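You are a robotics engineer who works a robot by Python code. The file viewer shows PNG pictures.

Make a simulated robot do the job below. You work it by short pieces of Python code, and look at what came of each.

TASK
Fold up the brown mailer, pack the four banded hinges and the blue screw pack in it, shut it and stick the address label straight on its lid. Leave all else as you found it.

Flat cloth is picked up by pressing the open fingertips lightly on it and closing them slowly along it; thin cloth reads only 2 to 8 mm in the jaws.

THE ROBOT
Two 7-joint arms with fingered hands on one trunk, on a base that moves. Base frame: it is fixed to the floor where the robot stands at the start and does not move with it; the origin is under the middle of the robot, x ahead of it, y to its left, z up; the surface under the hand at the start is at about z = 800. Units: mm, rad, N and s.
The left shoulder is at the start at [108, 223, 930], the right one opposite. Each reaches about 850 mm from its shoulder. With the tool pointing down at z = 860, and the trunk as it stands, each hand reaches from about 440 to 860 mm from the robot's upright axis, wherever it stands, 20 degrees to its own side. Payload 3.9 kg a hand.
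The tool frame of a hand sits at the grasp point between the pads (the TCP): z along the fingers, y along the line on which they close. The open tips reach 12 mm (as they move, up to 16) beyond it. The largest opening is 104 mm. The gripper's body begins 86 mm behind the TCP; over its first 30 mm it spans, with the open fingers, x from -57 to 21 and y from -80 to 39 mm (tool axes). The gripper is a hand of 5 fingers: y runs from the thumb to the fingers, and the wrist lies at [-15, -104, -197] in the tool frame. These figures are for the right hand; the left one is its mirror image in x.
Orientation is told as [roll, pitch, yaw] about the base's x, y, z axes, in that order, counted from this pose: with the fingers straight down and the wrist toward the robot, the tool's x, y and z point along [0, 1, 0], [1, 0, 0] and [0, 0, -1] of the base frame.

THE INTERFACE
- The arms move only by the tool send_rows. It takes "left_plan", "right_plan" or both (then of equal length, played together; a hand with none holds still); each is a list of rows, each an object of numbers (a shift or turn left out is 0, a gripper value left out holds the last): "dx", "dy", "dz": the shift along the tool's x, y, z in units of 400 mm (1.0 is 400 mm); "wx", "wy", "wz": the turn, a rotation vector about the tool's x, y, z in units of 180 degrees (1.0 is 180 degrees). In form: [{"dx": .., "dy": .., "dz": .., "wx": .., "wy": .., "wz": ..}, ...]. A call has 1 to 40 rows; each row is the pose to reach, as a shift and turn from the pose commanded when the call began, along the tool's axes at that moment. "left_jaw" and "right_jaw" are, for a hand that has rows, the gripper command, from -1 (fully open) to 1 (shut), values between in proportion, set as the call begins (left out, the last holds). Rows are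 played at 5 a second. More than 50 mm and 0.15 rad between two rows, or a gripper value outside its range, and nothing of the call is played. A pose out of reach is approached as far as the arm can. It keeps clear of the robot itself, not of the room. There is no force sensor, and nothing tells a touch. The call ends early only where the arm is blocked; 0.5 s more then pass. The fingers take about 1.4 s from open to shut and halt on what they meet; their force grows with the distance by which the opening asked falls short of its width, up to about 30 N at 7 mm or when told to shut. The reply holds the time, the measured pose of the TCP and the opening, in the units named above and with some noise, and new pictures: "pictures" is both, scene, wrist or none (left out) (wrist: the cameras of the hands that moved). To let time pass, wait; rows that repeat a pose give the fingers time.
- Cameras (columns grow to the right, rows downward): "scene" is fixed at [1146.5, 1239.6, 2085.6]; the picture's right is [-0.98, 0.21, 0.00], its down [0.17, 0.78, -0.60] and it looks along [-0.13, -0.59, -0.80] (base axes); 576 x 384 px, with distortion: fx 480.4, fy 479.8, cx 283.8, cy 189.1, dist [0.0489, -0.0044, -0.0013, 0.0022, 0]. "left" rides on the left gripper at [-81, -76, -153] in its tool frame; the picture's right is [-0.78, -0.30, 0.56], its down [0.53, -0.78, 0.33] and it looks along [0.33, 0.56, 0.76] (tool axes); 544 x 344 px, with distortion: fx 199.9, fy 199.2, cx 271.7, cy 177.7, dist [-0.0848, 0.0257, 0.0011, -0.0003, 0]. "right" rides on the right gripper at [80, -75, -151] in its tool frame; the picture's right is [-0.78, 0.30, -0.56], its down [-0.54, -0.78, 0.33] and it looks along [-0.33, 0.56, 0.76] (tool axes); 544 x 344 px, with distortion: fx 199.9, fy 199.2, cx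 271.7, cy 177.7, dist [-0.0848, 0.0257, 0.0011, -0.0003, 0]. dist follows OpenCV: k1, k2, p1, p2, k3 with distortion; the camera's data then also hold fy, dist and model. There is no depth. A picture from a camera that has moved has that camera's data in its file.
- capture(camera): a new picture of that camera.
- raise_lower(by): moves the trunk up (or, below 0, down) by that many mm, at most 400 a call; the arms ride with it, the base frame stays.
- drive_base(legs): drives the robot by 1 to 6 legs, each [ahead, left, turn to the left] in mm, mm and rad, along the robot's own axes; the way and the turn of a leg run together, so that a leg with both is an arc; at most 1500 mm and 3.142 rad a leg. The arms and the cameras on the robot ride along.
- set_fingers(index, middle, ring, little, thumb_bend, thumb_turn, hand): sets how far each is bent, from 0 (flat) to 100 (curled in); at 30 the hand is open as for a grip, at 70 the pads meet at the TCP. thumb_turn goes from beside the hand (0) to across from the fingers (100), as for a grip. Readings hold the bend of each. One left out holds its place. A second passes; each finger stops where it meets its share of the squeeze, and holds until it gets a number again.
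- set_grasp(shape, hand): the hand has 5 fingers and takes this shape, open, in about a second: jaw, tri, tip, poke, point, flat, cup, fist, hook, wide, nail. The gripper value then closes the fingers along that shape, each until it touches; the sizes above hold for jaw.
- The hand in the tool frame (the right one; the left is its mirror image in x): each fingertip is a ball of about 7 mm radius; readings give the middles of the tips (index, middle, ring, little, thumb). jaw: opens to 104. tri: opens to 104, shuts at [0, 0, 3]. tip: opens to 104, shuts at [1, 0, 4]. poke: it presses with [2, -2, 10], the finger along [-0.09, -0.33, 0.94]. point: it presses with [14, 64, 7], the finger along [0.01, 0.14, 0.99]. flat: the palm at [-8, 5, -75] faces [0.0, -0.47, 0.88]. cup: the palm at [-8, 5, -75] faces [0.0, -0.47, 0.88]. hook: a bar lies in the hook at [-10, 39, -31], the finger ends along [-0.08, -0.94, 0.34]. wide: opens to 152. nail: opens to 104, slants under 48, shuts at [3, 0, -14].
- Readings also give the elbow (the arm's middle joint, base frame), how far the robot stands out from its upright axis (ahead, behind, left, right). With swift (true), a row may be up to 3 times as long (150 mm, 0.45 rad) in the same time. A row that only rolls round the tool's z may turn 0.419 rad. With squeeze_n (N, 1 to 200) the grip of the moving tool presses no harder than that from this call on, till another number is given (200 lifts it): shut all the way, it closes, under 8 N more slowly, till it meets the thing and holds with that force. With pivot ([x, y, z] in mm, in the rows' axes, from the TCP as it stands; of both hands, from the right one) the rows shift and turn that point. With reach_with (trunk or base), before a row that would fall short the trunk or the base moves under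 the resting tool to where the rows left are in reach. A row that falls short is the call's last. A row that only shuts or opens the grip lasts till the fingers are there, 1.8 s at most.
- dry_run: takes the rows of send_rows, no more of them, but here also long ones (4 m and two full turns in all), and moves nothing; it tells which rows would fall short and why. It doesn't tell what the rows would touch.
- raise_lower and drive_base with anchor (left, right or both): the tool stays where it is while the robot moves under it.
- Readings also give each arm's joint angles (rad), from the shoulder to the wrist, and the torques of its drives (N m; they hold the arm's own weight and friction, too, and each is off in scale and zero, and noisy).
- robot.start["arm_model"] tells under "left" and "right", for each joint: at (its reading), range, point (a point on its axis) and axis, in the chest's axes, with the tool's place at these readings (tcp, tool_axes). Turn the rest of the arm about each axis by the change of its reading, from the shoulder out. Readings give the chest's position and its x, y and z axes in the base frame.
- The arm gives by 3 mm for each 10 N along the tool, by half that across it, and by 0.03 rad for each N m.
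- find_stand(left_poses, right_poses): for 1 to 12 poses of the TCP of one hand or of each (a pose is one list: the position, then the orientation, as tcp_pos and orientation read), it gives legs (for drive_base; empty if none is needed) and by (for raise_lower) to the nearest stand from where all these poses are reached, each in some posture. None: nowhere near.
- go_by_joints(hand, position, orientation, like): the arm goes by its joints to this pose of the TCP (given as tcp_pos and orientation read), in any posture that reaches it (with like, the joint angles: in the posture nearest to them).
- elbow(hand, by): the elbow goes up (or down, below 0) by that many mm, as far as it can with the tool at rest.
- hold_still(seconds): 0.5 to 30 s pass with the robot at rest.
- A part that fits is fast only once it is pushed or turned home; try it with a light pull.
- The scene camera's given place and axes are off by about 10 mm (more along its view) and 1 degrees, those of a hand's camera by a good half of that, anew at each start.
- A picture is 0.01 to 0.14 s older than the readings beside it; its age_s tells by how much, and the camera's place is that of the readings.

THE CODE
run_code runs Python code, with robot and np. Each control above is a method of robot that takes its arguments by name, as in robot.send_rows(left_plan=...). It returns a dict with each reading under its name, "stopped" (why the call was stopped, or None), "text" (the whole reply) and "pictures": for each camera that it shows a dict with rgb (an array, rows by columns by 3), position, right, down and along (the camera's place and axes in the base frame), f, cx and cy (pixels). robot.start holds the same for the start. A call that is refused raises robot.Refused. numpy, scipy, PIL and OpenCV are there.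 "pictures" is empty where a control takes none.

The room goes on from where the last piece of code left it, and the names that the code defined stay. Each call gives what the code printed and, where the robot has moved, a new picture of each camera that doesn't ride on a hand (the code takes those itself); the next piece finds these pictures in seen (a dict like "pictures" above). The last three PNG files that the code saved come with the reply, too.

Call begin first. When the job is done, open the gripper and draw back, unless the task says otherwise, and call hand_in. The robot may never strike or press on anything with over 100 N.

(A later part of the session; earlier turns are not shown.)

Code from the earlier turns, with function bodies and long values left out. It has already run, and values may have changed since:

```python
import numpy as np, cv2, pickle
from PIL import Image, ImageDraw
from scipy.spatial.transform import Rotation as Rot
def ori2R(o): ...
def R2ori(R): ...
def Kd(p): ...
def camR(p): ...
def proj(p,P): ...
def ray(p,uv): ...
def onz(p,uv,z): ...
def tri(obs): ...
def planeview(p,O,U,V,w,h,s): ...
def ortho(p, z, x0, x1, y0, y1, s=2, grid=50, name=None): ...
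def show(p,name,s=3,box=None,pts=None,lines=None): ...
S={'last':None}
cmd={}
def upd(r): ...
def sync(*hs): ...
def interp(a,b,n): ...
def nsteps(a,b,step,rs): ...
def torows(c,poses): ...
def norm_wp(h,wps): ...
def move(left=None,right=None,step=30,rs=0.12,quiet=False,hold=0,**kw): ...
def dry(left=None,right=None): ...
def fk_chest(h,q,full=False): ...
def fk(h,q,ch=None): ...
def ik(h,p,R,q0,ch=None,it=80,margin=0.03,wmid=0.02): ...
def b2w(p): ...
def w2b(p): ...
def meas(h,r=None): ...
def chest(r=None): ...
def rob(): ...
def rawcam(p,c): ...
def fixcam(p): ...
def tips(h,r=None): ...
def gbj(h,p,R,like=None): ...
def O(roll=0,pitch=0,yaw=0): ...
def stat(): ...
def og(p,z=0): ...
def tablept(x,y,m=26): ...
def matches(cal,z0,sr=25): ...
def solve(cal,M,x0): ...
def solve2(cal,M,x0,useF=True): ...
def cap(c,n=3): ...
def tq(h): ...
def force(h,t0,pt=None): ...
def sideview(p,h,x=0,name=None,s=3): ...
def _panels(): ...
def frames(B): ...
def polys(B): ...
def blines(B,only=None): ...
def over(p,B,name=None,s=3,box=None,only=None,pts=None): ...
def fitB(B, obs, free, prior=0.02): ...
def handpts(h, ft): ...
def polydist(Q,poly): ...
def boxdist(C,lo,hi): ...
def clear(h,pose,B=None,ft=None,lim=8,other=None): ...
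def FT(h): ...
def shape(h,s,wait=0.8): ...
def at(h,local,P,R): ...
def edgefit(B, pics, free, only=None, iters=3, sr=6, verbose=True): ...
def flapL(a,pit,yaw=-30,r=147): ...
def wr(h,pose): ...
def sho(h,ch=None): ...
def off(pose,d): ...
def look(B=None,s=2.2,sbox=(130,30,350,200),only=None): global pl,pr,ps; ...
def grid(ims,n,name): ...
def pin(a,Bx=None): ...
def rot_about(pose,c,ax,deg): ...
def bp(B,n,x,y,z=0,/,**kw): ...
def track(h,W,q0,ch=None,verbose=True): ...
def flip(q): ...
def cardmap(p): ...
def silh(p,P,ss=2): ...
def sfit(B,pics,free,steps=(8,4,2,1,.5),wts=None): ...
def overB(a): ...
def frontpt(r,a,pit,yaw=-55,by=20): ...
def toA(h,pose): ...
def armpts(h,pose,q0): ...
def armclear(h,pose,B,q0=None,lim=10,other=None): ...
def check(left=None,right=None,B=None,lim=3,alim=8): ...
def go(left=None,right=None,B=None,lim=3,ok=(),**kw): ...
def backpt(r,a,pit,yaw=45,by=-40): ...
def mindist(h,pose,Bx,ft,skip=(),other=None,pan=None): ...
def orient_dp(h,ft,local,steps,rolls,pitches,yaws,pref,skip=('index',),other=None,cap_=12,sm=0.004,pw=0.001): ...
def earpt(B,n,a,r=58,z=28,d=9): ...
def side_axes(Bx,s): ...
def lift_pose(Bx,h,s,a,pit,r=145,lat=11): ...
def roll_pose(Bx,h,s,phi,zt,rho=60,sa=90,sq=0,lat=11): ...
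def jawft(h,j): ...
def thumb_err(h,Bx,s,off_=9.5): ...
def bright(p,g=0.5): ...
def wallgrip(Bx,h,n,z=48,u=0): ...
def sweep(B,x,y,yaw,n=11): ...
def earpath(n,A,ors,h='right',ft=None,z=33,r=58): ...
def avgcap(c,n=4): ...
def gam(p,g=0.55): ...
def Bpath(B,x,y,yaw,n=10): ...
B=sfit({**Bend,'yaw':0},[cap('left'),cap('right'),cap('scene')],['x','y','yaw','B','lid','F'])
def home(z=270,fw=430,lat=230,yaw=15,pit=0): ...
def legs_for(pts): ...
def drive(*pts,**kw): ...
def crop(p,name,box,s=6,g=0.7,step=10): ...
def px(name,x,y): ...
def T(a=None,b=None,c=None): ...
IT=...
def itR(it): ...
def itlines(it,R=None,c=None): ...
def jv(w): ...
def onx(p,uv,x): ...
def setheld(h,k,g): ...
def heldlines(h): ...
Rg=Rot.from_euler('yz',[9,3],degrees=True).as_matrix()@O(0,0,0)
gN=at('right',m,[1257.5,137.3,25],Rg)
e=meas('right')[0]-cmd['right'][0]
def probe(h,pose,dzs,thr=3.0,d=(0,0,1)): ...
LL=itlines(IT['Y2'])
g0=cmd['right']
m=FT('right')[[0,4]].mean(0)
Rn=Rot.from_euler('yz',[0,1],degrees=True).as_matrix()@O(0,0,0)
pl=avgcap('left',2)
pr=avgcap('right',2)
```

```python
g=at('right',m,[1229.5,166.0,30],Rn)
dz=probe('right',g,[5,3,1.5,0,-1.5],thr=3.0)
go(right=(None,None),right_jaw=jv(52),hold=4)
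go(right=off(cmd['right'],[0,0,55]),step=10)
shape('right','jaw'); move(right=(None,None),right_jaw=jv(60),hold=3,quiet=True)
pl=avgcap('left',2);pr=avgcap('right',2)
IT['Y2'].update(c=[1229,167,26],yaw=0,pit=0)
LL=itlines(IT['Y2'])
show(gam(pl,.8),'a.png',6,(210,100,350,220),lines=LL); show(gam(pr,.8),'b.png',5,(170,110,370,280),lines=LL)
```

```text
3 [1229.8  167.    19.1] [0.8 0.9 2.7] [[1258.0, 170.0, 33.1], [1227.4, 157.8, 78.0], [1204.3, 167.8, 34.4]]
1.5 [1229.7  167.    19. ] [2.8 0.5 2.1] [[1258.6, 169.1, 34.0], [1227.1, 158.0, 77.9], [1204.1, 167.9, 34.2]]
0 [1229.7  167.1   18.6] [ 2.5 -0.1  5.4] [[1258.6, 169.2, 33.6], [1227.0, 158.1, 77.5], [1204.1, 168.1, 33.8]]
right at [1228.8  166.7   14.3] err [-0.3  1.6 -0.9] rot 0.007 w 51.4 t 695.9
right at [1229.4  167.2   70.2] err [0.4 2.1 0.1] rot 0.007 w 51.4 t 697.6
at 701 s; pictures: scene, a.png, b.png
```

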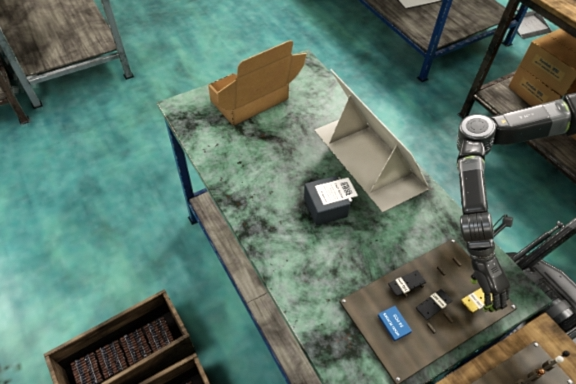

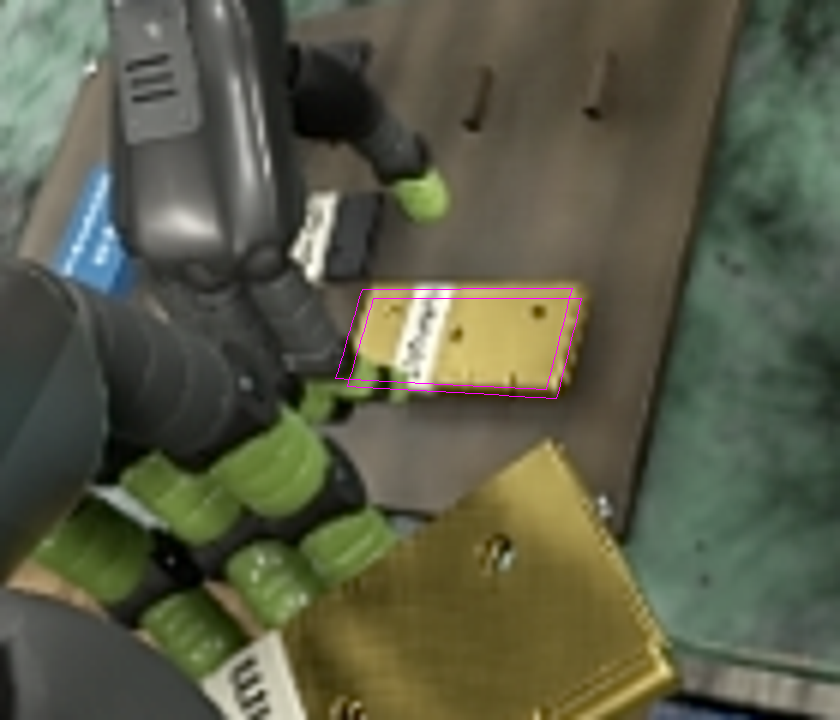

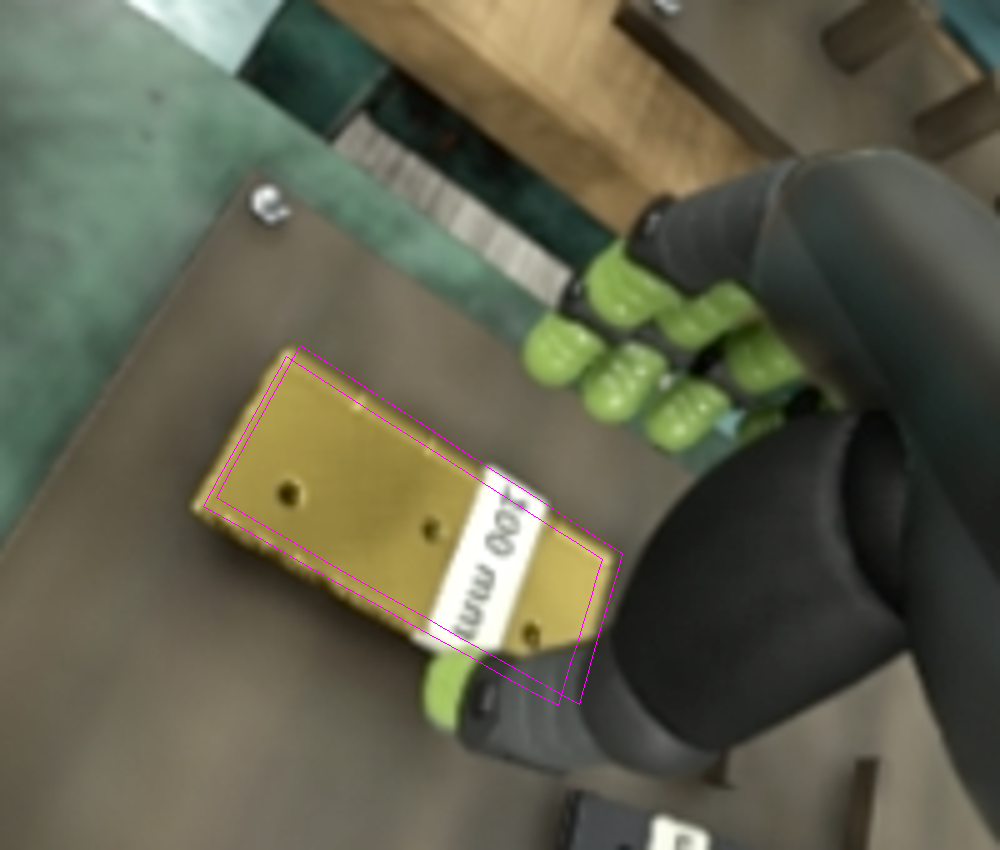

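```python
IT['Y2'].update(c=[1227.5,168.5,26],yaw=-1,pit=0)
def pick(h,k,yawoff,zb=24.0,xo=3,sq=20,w=60,lift=40,pre=35):
    it=IT[k]; sg=1 if h=='right' else -1
    g=at(h,[-xo*sg,0,3.7],[it['c'][0],it['c'][1],zb],itR(it)@O(0,0,yawoff))
    go(**{h:[off(g,[0,0,pre]),off(g,[0,0,8]),g],h+'_jaw':jv(w)},step=8,hold=1)
    go(**{h:(None,None),h+'_jaw':1},squeeze_n=sq,hold=4); t1=tips(h)
    setheld(h,k,g)
    go(**{h:off(g,[0,0,lift])},step=8,hold=1); print(t1.round(1).tolist()); print(tips(h).round(1).tolist())
pick('right','Y2',0)
pl=avgcap('left',2);pr=avgcap('right',2)
show(gam(pl,.8),'a.png',6,(200,90,350,220),lines=heldlines('right')); show(gam(pr,.8),'b.png',5,(170,110,370,280),lines=heldlines('right'))
```

```text
right at [1226.7  173.2   27.2] err [-0.9  1.7 -0.5] rot 0.004 w 60.8 t 703.0
right at [1226.7  173.5   27.2] err [-0.9  2.  -0.5] rot 0.004 w 34.6 t 705.2
right at [1228.6  173.1   67.3] err [ 1.1  1.6 -0.4] rot 0.003 w 34.0 t 706.9
[[1251.7, 178.8, 23.5], [1250.9, 161.2, 23.7], [1250.3, 145.8, 26.7], [1247.0, 131.2, 40.1], [1198.1, 175.1, 24.1]]
[[1253.6, 178.4, 63.6], [1254.1, 161.7, 63.8], [1252.8, 144.9, 66.7], [1249.0, 130.8, 80.1], [1200.1, 174.7, 64.2]]
at 707 s; pictures: scene, a.png, b.png
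```

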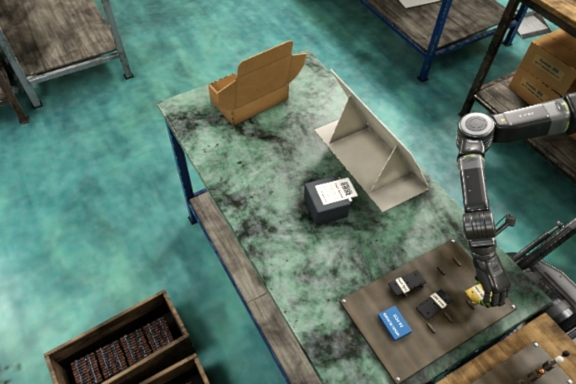

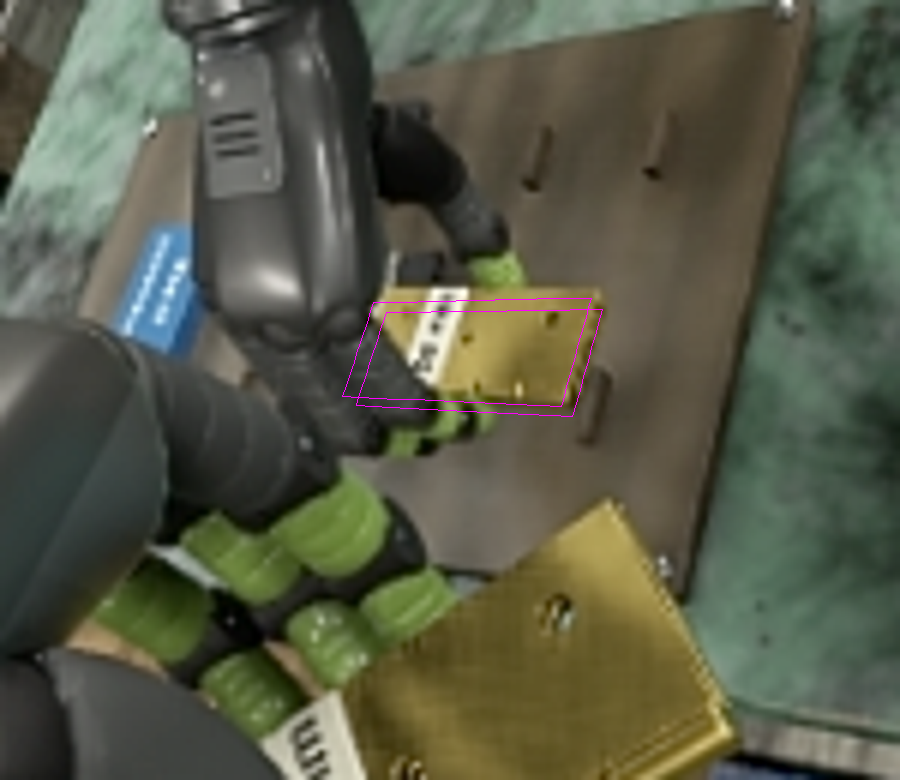

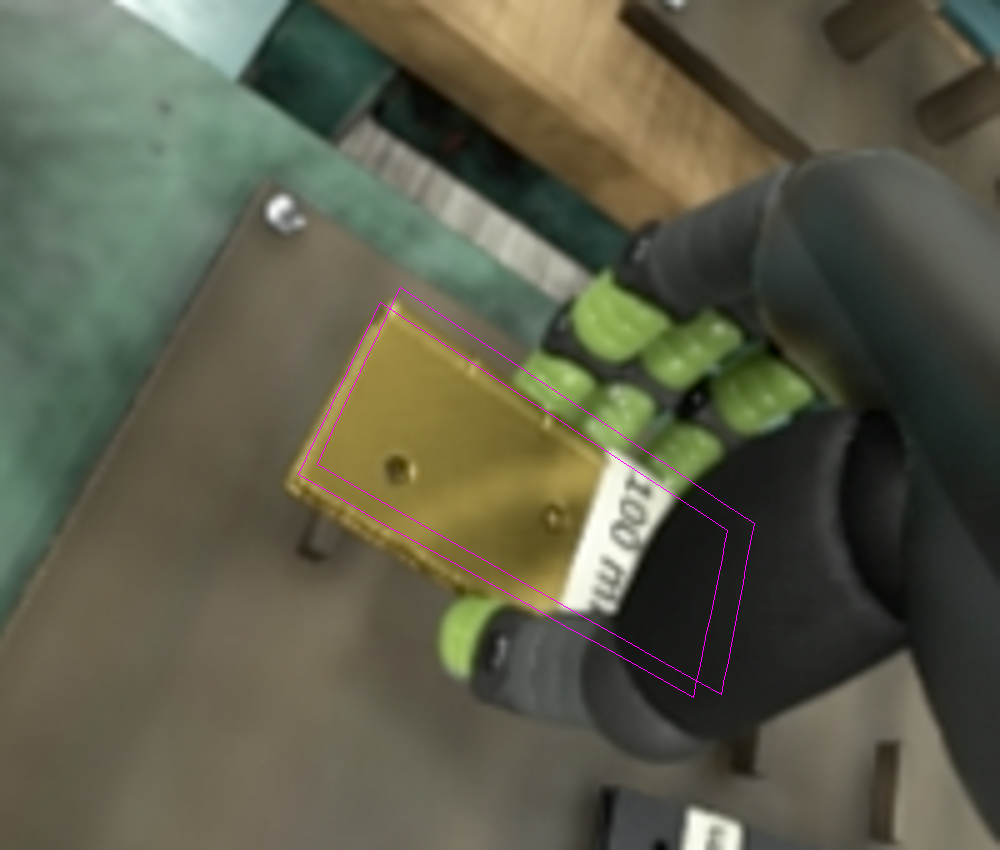

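```python
H=home()
go(right=[off(cmd['right'],[0,0,100]),H['right']],left=[cmd['left'],H['left']],B=B,step=25,rs=0.1)
drive((1200,810),(400,810),(-440,810))
print(S['last']['left_width'],S['last']['right_width'])
drive((-440,470),(0,),(-440,-20))
print(S['last']['left_width'],S['last']['right_width'])
look(B)
```

```text
left at [1478.5  234.   271.4] err [0.1 0.4 1.4] rot 0.004 w 33.7 t 711.5
right at [1018.2  237.3  268.5] err [-0.1  0.6 -1.5] rot 0.004 w 33.8 t 711.5
drive None [-446.529  810.073   -1.576] t 721.2 []
33.7 33.7
drive None [-442.005  -15.853    0.006] t 730.5 []
34.3 33.8
at 730 s; pictures: scene, a.png, b.png, c.png
```

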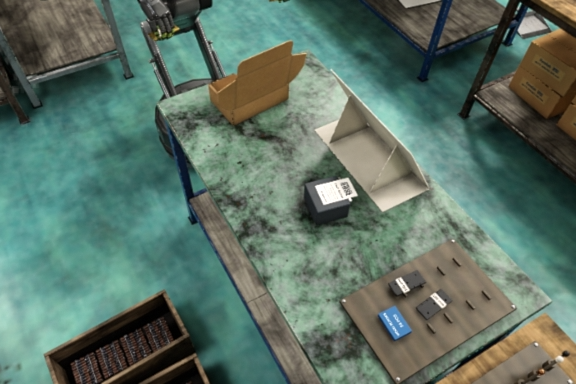

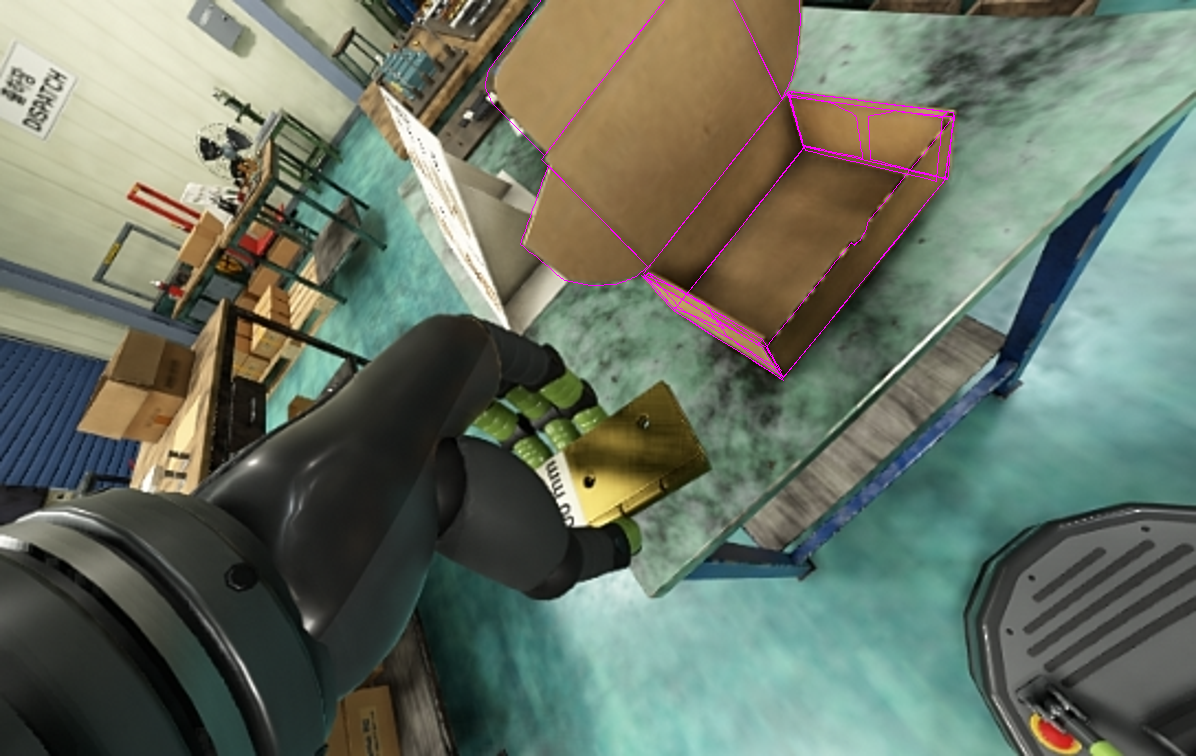

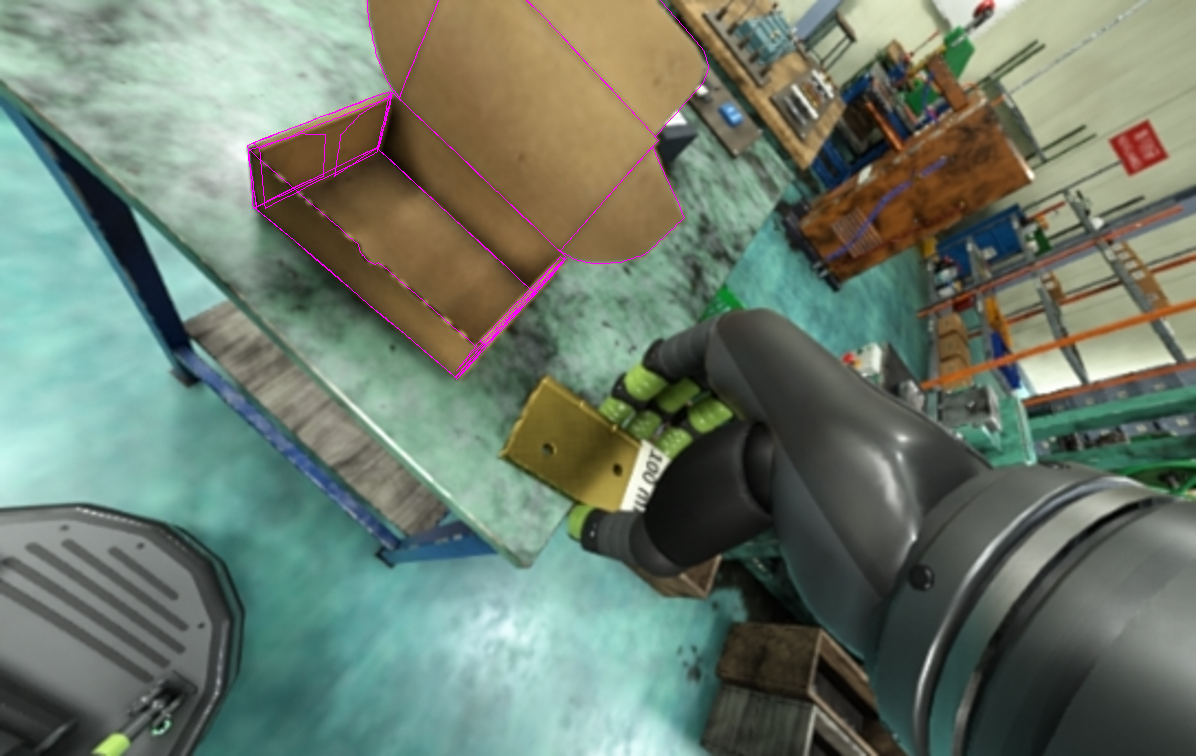

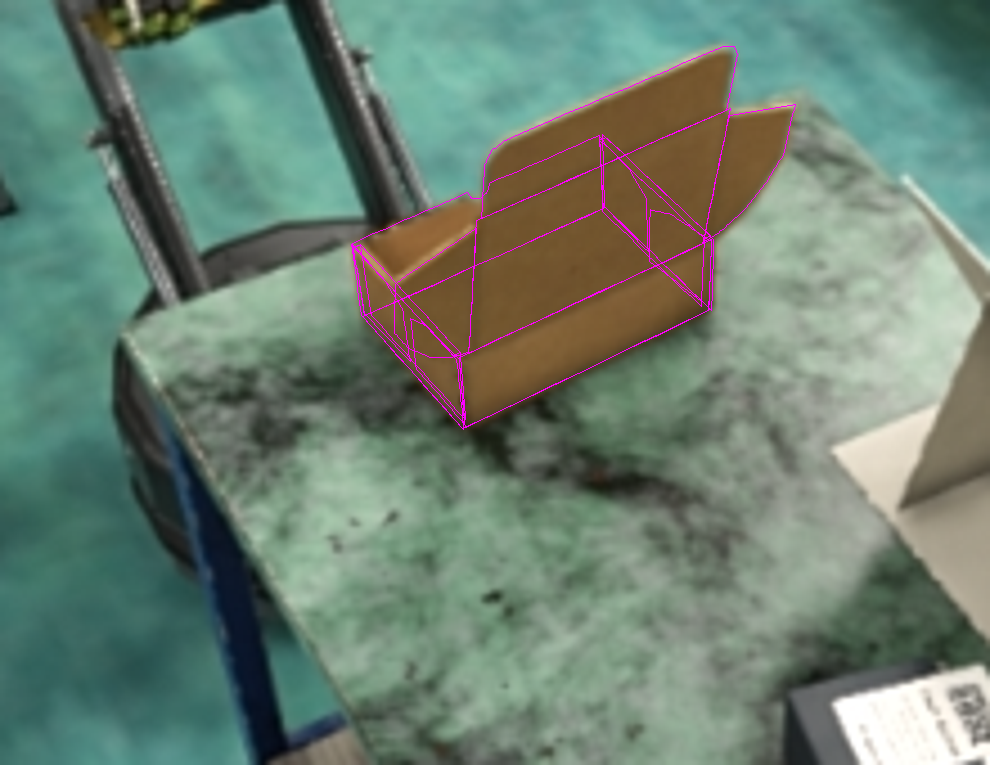

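```python
def placepose(h,bx,by,zb,yawoff=None,tilt=0):
    sg=1 if h=='right' else -1
    R=Rot.from_euler('z',B['yaw'],degrees=True).as_matrix()@O(0,tilt,90*sg if yawoff is None else yawoff)
    P=bp(B,'base',bx,by); P[2]=zb
    return at(h,[-3*sg,0,3.7],P,R)
for h,s in (('left',1),('right',-1)):
  for bx,by in ((8,54),(10,58),(5,58)):
    g=placepose(h,bx,by*s,10.5)
    print(h,bx,by,clear(h,g,B,jawft(h,jv(50)),lim=12),armclear(h,g,B,lim=25)[1],int(np.linalg.norm(wr(h,g)-sho(h))))
```

```text
left 8 54 {'table:ring': 7, 'table:middle': 3, 'table:thumb': 4, 'table:index': 3, 'base:ring': 5, 'base:middle': 1, 'base:thumb': 2, 'base:index': 1, 'eBL:thumb': 6, 'iL:thumb': 11} {} 611
left 10 58 {'table:ring': 7, 'table:middle': 3, 'table:thumb': 4, 'table:index': 3, 'base:ring': 5, 'base:middle': 1, 'base:thumb': 2, 'base:index': 1, 'eFL:thumb': 11, 'eBL:thumb': 2, 'tL:thumb': 9, 'iL:thumb': 7} {} 612
left 5 58 {'table:ring': 7, 'table:middle': 3, 'table:thumb': 4, 'table:index': 3, 'base:ring': 5, 'base:middle': 1, 'base:thumb': 2, 'base:index': 1, 'eFL:thumb': 8, 'eBL:thumb': 3, 'tL:thumb': 9, 'iL:thumb': 7} {} 607
right 8 54 {'table:ring': 7, 'table:middle': 3, 'table:thumb': 4, 'table:index': 3, 'base:ring': 5, 'base:middle': 1, 'base:thumb': 2, 'base:index': 1, 'iR:thumb': 11} {} 640
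right 10 58 {'table:ring': 7, 'table:middle': 3, 'table:thumb': 4, 'table:index': 3, 'base:ring': 5, 'base:middle': 1, 'base:thumb': 2, 'base:index': 1, 'eBR:thumb': 11, 'tR:thumb': 9, 'iR:thumb': 7} {} 642
right 5 58 {'table:ring': 7, 'table:middle': 3, 'table:thumb': 4, 'table:index': 3, 'base:ring': 5, 'base:middle': 1, 'base:thumb': 2, 'base:index': 1, 'eBR:thumb': 12, 'tR:thumb': 9, 'iR:thumb': 7} {} 638
at 730 s; pictures: none, as the robot has not moved
```

```python
drive((-340,-50),(6,))
def place(h,bx,by,zb,yawoff=None,w=50,park=None):
    g=placepose(h,bx,by,zb,yawoff); up=off(g,[0,0,135-zb])
    pre=(up[0]+[-30,0,25],g[1])
    go(**{h:[pre,up]},B=B,step=25,rs=0.1)
    go(**{h:[off(g,[0,0,25])]},B=B,step=15,ok=('eB','eF'))
    go(**{h:[off(g,[0,0,3])]},step=6,hold=1)
    probe(h,g,[3,1.5,0,-1.5],thr=2.5)
    go(**{h:(None,None),h+'_jaw':jv(w)},hold=4)
    go(**{h:[off(g,[0,0,30])]},step=8); go(**{h:[up]},step=20)
    if park is not None: go(**{h:[pre,park]},B=B,step=25)
H=home(z=230,fw=420,lat=260,yaw=30)
go(left=H['left'],right=H['right'],B=B)
place('left',8,56,10.5,park=H['left'])
look(B)
```

```text
drive None [-338.361  -54.718    0.106] t 732.5 []
left at [ 50.5 248.8 228.9] err [-1.2  0.5 -1.1] rot 0.005 w 34.3 t 733.5
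right at [ 107.6 -269.5  230.5] err [ 0.8 -0.8  0.5] rot 0.004 w 33.8 t 733.5
left at [168.8  41.4 136.6] err [-0.8  1.9 -2.1] rot 0.004 w 34.3 t 737.1
left at [169.2  41.6  38.4] err [-0.4  2.1 -0.8] rot 0.004 w 34.3 t 739.1
left at [169.3  40.6  15.8] err [-0.3  1.2 -1.4] rot 0.004 w 34.3 t 740.3
1.5 [169.6  40.9  15. ] [0.  0.8 1. ] [[166.4, 16.1, 11.0], [183.4, 17.4, 10.1], [166.3, 68.7, 12.2]]
0 [169.3  40.8  14.8] [ 0.8 -0.2  3.3] [[166.0, 15.9, 10.8], [183.1, 17.3, 10.0], [165.9, 68.5, 11.9]]
left at [169.9  40.4  14.8] err [0.2 1.  0.6] rot 0.003 w 43.7 t 744.1
left at [168.3  41.2  44.4] err [-1.3  1.8  0.2] rot 0.004 w 49.0 t 745.3
left at [169.5  41.5 138.1] err [-0.2  2.  -0.6] rot 0.004 w 49.0 t 746.9
left at [ 50.3 251.  229.9] err [-1.4  2.6 -0.1] rot 0.003 w 48.7 t 750.1
at 750 s; pictures: scene, a.png, b.png, c.png
```

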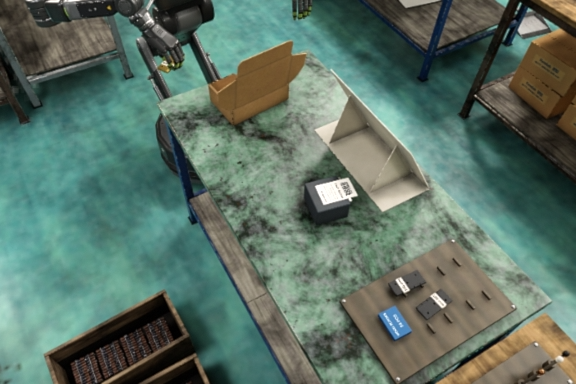

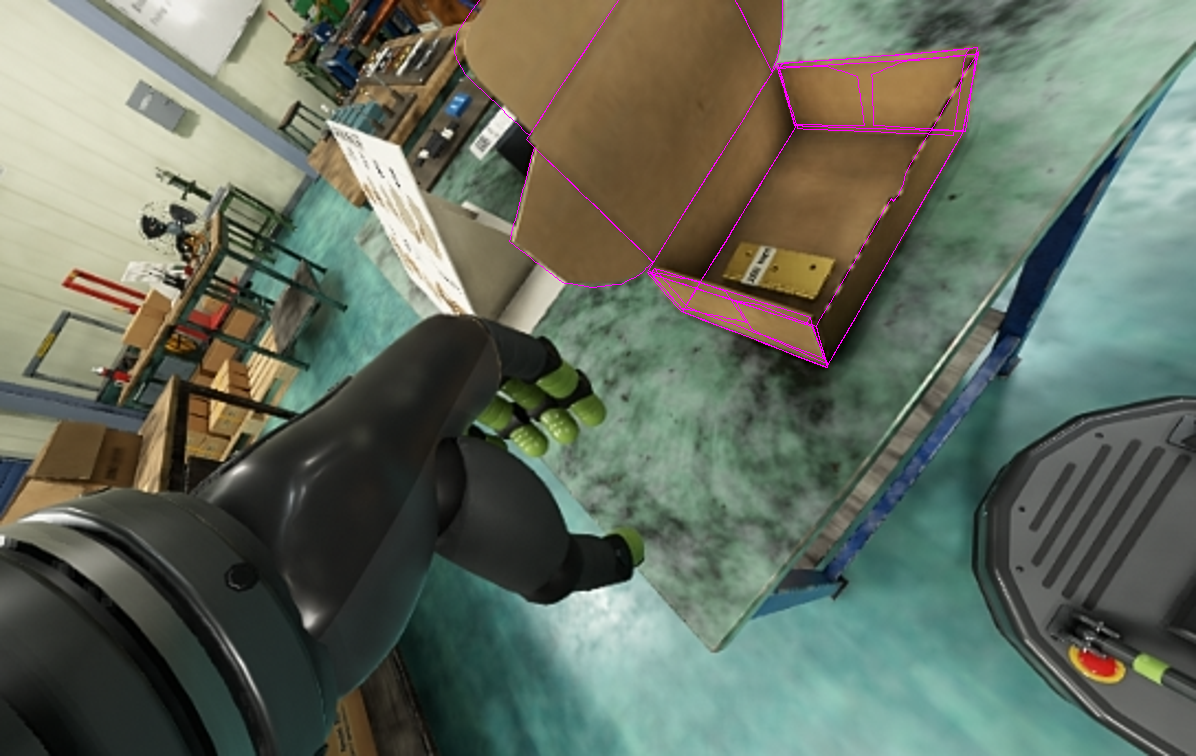

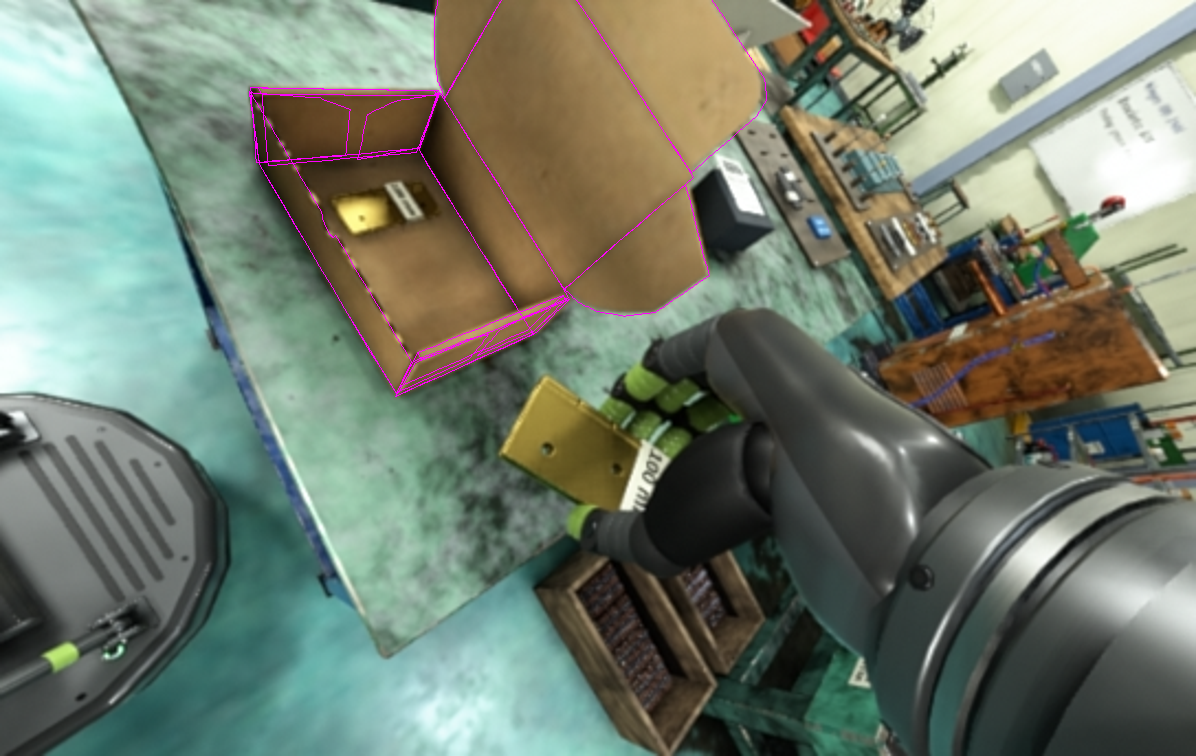

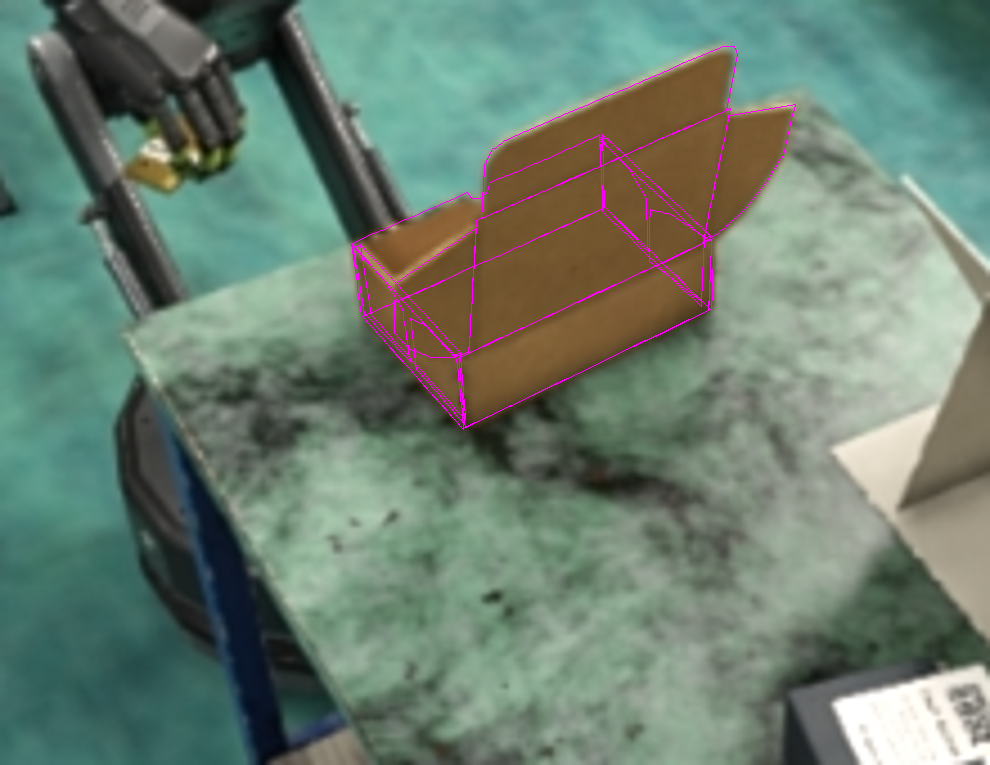

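```python
place('right',8,-57,10.5,park=H['right'])
pl=avgcap('left',2);pr=avgcap('right',2)
def boxview(p,z,name=None,s=3,m=10):
    R=Rot.from_euler('z',B['yaw'],degrees=True).as_matrix(); o=bp(B,'base',81.5+m,126+m); o[2]=z
    im=planeview(gam(p,.75),o,-R[:,1],-R[:,0],252+2*m,163+2*m,s); I=Image.fromarray(im); D=ImageDraw.Draw(I,'RGBA')
    for x in range(-80,81,20): D.line([(0,(81.5+m-x)*s),(I.width,(81.5+m-x)*s)],fill=(255,0,0,50)); D.text((2,(81.5+m-x)*s),str(x),fill=(255,255,0,255))
    for y in range(-120,121,20): D.line([((126+m-y)*s,0),((126+m-y)*s,I.height)],fill=(255,0,0,50)); D.text(((126+m-y)*s+2,2),str(y),fill=(255,255,0,255))
    if name: I.save(name)
    return I
boxview(pl,11,'a.png'); boxview(pr,11,'b.png')
```

```text
right at [182.9 -74.1 138.2] err [ 1.5 -1.2 -0.5] rot 0.004 w 33.8 t 753.7
right at [182.4 -73.1  40.5] err [ 0.9 -0.2  1.3] rot 0.006 w 34.1 t 755.6
right at [182.  -74.   16.7] err [ 0.6 -1.  -0.5] rot 0.004 w 34.1 t 756.8
1.5 [182.3 -73.9  16.2] [-0.4  0.1 -0.8] [[174.7, -50.4, 11.9], [191.2, -48.7, 12.0], [185.3, -102.0, 13.8]]
0 [183.8 -73.3  15.6] [-0.8 -0.6 -0. ] [[176.2, -49.9, 11.3], [192.6, -48.2, 11.4], [186.7, -101.5, 13.2]]
-1.5 [184.1 -73.3  15.4] [-0.8  0.8  2.6] [[176.5, -49.9, 11.2], [192.9, -48.2, 11.2], [187.1, -102.9, 12.8]]
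right at [184.  -73.   13.4] err [ 2.5 -0.1  0.7] rot 0.003 w 51.5 t 761.1
right at [182.7 -74.2  43.7] err [ 1.2 -1.2 -0.5] rot 0.005 w 50.4 t 762.4
right at [182.6 -73.8 139.1] err [ 1.1 -0.9  0.4] rot 0.001 w 50.4 t 763.9
right at [ 107.3 -270.5  231. ] err [ 0.4 -1.8  1. ] rot 0.003 w 50.4 t 766.8
at 767 s; pictures: scene, a.png, b.png
```

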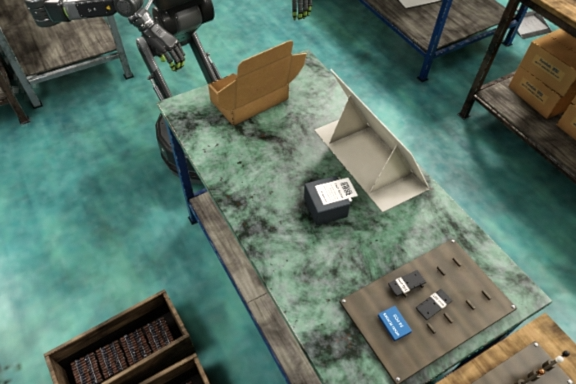

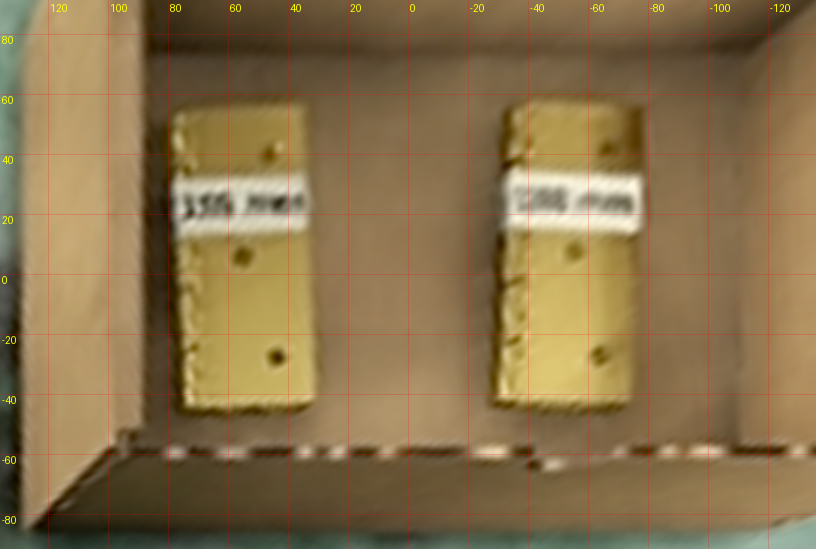

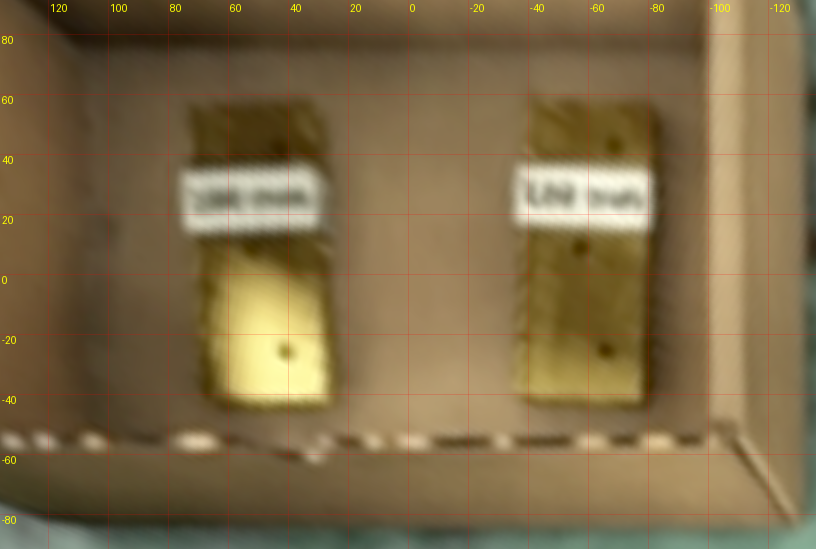

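```python
def toboard():
    H=home(); go(left=H['left'],right=H['right'],B=B)
    drive((-440,-20),(0,),(-440,470),(-90,),(-440,810),(620,810)); drive((1230,810),(-90,),(1230,650))
def tobox():
    H=home(); go(left=H['left'],right=H['right'],B=B,step=25,rs=0.1)
    drive((1200,810),(400,810),(-440,810)); print(S['last']['left_width'],S['last']['right_width'])
    drive((-440,470),(0,),(-440,-50)); drive((-340,-55),(6,)); print(S['last']['left_width'],S['last']['right_width'])
toboard()
go(right=(np.array([1100,130,110.]),O(0,10,-20)),left=(np.array([1310,200,150.]),O(0,10,-140)),B=B)
pl=avgcap('left',3);pr=avgcap('right',3)
IT['K1'].update(c=[1093.2,22,26]); IT['K2'].update(c=[1178.6,52,16.5]); IT['P'].update(c=[1171,-83,19],sz=(82,56,15))
LL=sum([itlines(IT[k]) for k in ('K1','K2','P')],[])
show(gam(pl,.7),'a.png',6,(170,40,350,190),lines=LL); show(gam(pr,.7),'b.png',6,(210,60,400,210),lines=LL)
```

```text
left at [ 64.6 221.1 269.4] err [-0.1  1.4 -0.6] rot 0.005 w 48.7 t 767.9
right at [ 115.4 -239.7  272. ] err [ 1.9 -2.   2. ] rot 0.005 w 50.4 t 767.9
drive None [627.552 778.971  -1.596] t 783.4 []
drive None [1224.939  653.11    -1.574] t 788.9 []
Traceback (most recent call last):
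  File "code124", line 9, in <module>
    go(right=(np.array([1100,130,110.]),O(0,10,-20)),left=(np.array([1310,200,150.]),O(0,10,-140)),B=B)
    ~~^^^^^^^^^^^^^^^^^^^^^^^^^^^^^^^^^^^^^^^^^^^^^^^^^^^^^^^^^^^^^^^^^^^^^^^^^^^^^^^^^^^^^^^^^^^^^^^^^
RuntimeError: clearance {('l', 0, 'rack:little'): -8, ('l', 0, 'rack:ring'): -8, ('l', 0, 'rack:middle'): -7}
at 789 s; pictures: scene
```

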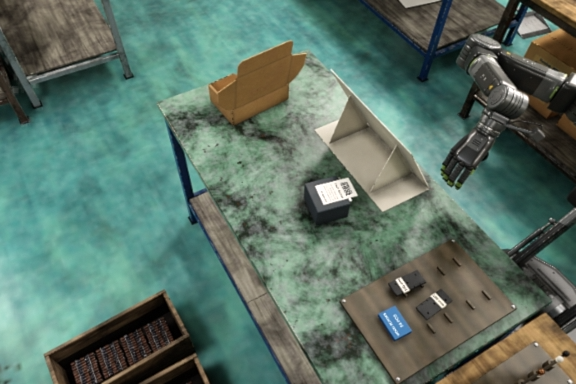

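```python
print(tips('left').round())
go(left=off(cmd['left'],[-10,40,30]),step=15)
go(right=[(np.array([1050,200,200.]),O(0,10,-50)),(np.array([1100,130,110.]),O(0,10,-20))],left=[(np.array([1330,260,260.]),O(0,10,-130)),(np.array([1310,200,150.]),O(0,10,-140))],B=B)
pl=avgcap('left',3);pr=avgcap('right',3);ps=cap('scene')
IT['K1'].update(c=[1093.2,22,26]); IT['K2'].update(c=[1178.6,52,16.5]); IT['P'].update(c=[1171,-83,19],sz=(82,56,15))
LL=sum([itlines(IT[k]) for k in ('K1','K2','P')],[])
show(gam(pl,.7),'a.png',6,(170,40,350,190),lines=LL); show(gam(pr,.7),'b.png',6,(210,60,400,210),lines=LL); show(ps,'c.png',6,(440,270,576,384))
```

```text
[[1441.  195.  265.]
 [1457.  191.  265.]
 [1473.  185.  269.]
 [1487.  180.  280.]
 [1463.  257.  266.]]
left at [1444.7  265.5  297.8] err [ 0.2  0.6 -1.1] rot 0.003 w 48.7 t 790.2
left at [1309.3  201.5  150.4] err [-0.7  1.5  0.4] rot 0.005 w 48.7 t 793.2
right at [1100.7  128.9  112.2] err [ 0.7 -1.1  2.2] rot 0.003 w 50.4 t 793.2
at 793 s; pictures: scene, a.png, b.png, c.png
```

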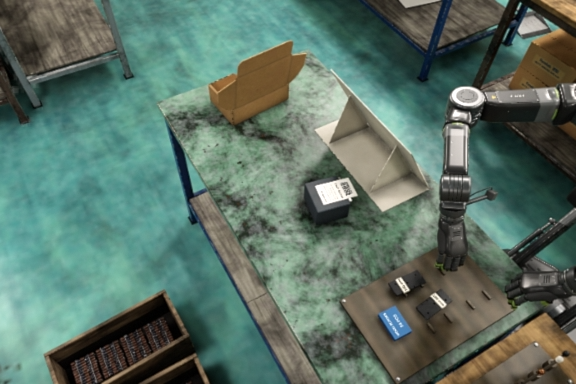

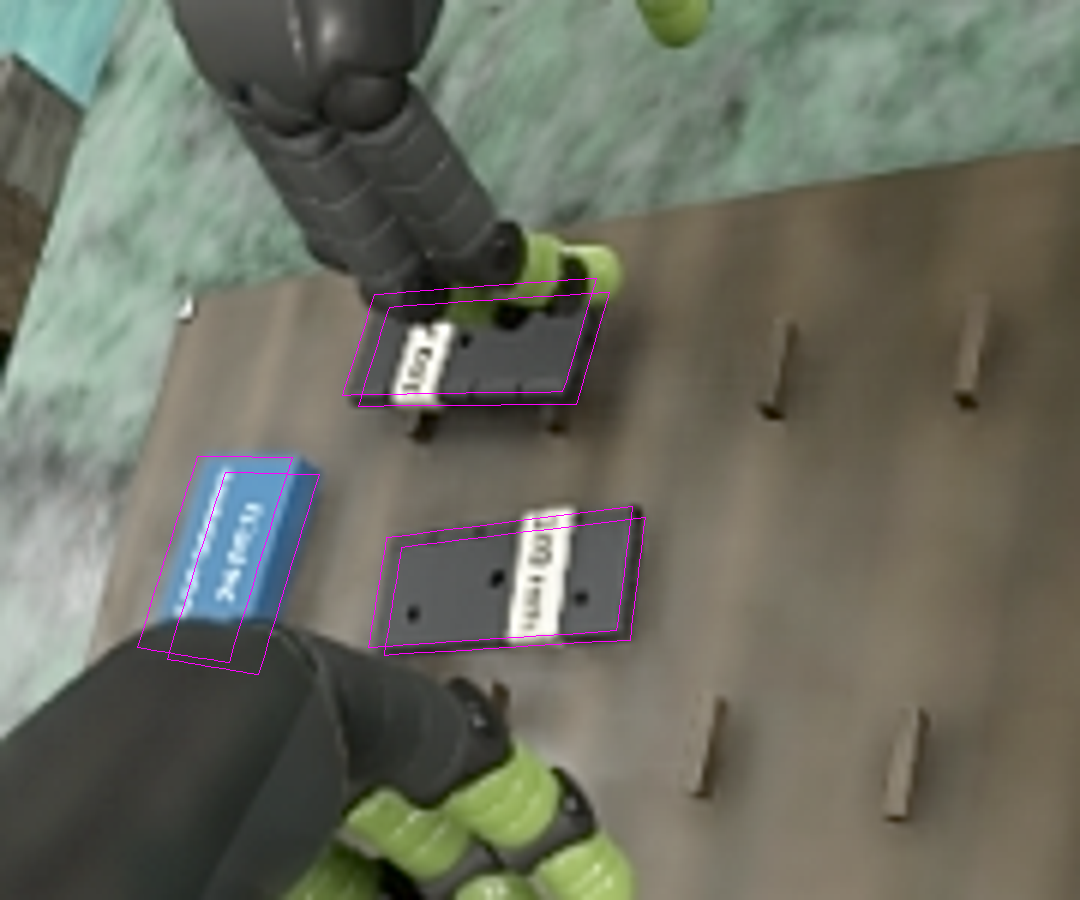

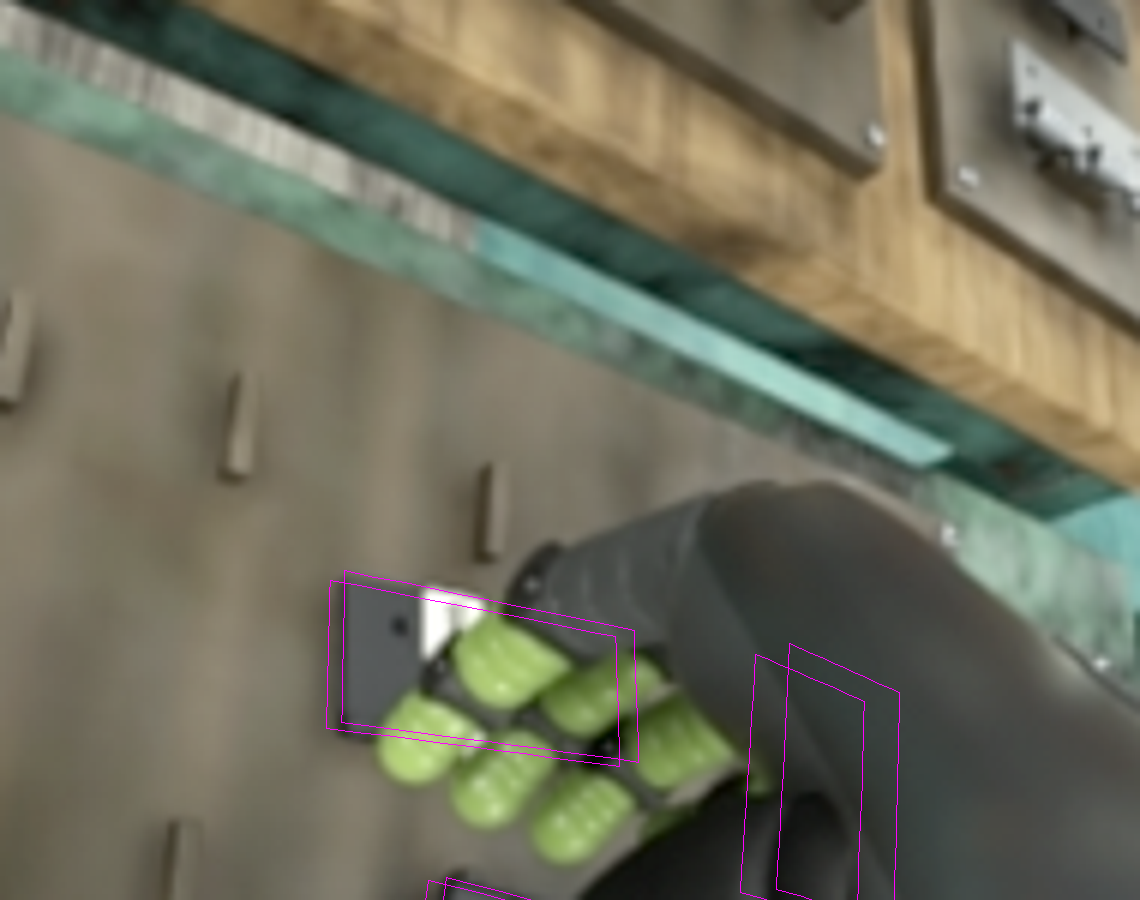

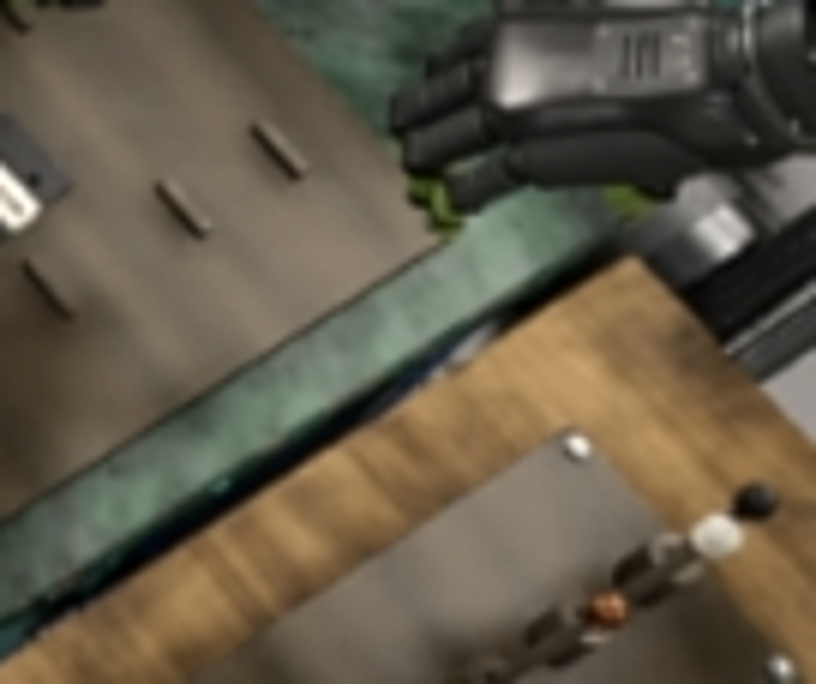

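```python
def ony(p,uv,y):
    v=ray(p,uv)[0]; return p['position']+v*(y-p['position'][1])/v[1]
print(ony(ps,(440+757/6,270+502/6),153).round(),ony(ps,(440+717/6,270+535/6),103).round())
go(right=[(np.array([1000,200,200.]),O(0,10,-40)),(np.array([930,300,250.]),O(0,15,-50))],B=B)
gK1=at('left',[3,0,3.7],[1093.2,22,24],itR(IT['K1'])@O(0,0,180))
print(check(left=[off(gK1,[20,20,90]),gK1],B=B),int(np.linalg.norm(wr('left',gK1)-sho('left'))))
print(dry(left=[off(gK1,[20,20,90]),gK1])[:200])
```

```text
[1452.  153.  169.] [1453.  103.  209.]
right at [930.6 300.  250.4] err [0.6 0.  0.4] rot 0.006 w 50.4 t 796.6
{} 691
left hand would fall short: row 1, 2 (row 1: the arm is stretched; short by 17.0 mm and 0.052 rad; the last pose is in reach with the trunk moved by -150.0 mm; with reach_with the robot looks for a pl
at 797 s; pictures: scene
```

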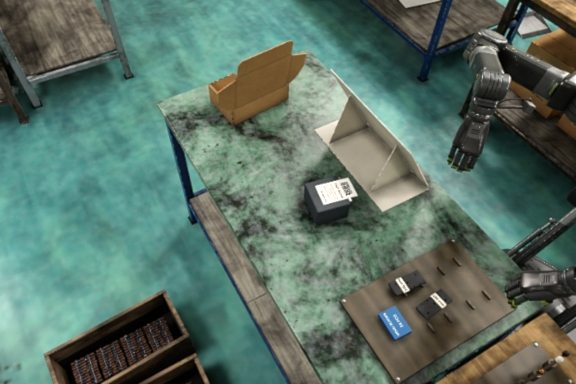

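```python
go(left=(np.array([1290,170,170.]),O(0,5,-145)),right=(np.array([980,200,210.]),O(0,10,-45)),B=B)
r=upd(robot.raise_lower(by=-130,anchor='both')); sync(); print(r['stopped']); stat()
print(sho('left'),sho('right'))
print(int(np.linalg.norm(wr('left',gK1)-sho('left'))),dry(left=[off(gK1,[20,20,90]),gK1])[:200])
print(armclear('right',cmd['right'],B,lim=100)[1],armclear('left',gK1,B,lim=100)[1])
```

```text
left at [1290.1  170.9  172.2] err [0.1 0.9 2.2] rot 0.002 w 48.7 t 797.9
right at [979.5 200.6 212.4] err [-0.5  0.6  2.4] rot 0.006 w 50.4 t 797.9
None
left [1288.8  170.8  172. ] [   0.1    5.  -145. ] jaw 48.7 [51.0, 50.0, 51.0, 51.0, 52.0, 100.0] q [2.334, 0.672, -1.735, 1.836, 1.911, -1.084, 0.208] elbow [1638.  350.  350.]
right [980.3 200.2 212.9] [  0.1  10.1 -45.2] jaw 50.4 [51.0, 51.0, 51.0, 51.0, 50.0, 100.0] q [2.072, 1.051, -1.218, 1.855, 1.845, -1.623, 0.12] elbow [724. 413. 271.]
robot [1224.968  653.205   -1.574] chest [1223.  620.  223.] tilt -0.001 [-147.0, 245.0] t 800.6
[1446.52828939  584.3837738   215.1494    ] [1000.52320696  584.16135388  214.8372    ]
633 every row is in reach
left fingertips at the last pose, as now bent (base frame): [[648.0, 687.0, 823.0], [664.0, 691.0, 823.0], [681.0, 694.0, 827.0], [696.0, 695.0, 839.0], [639.0, 751.0, 824.0]]
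{} {}
at 801 s; pictures: scene
```

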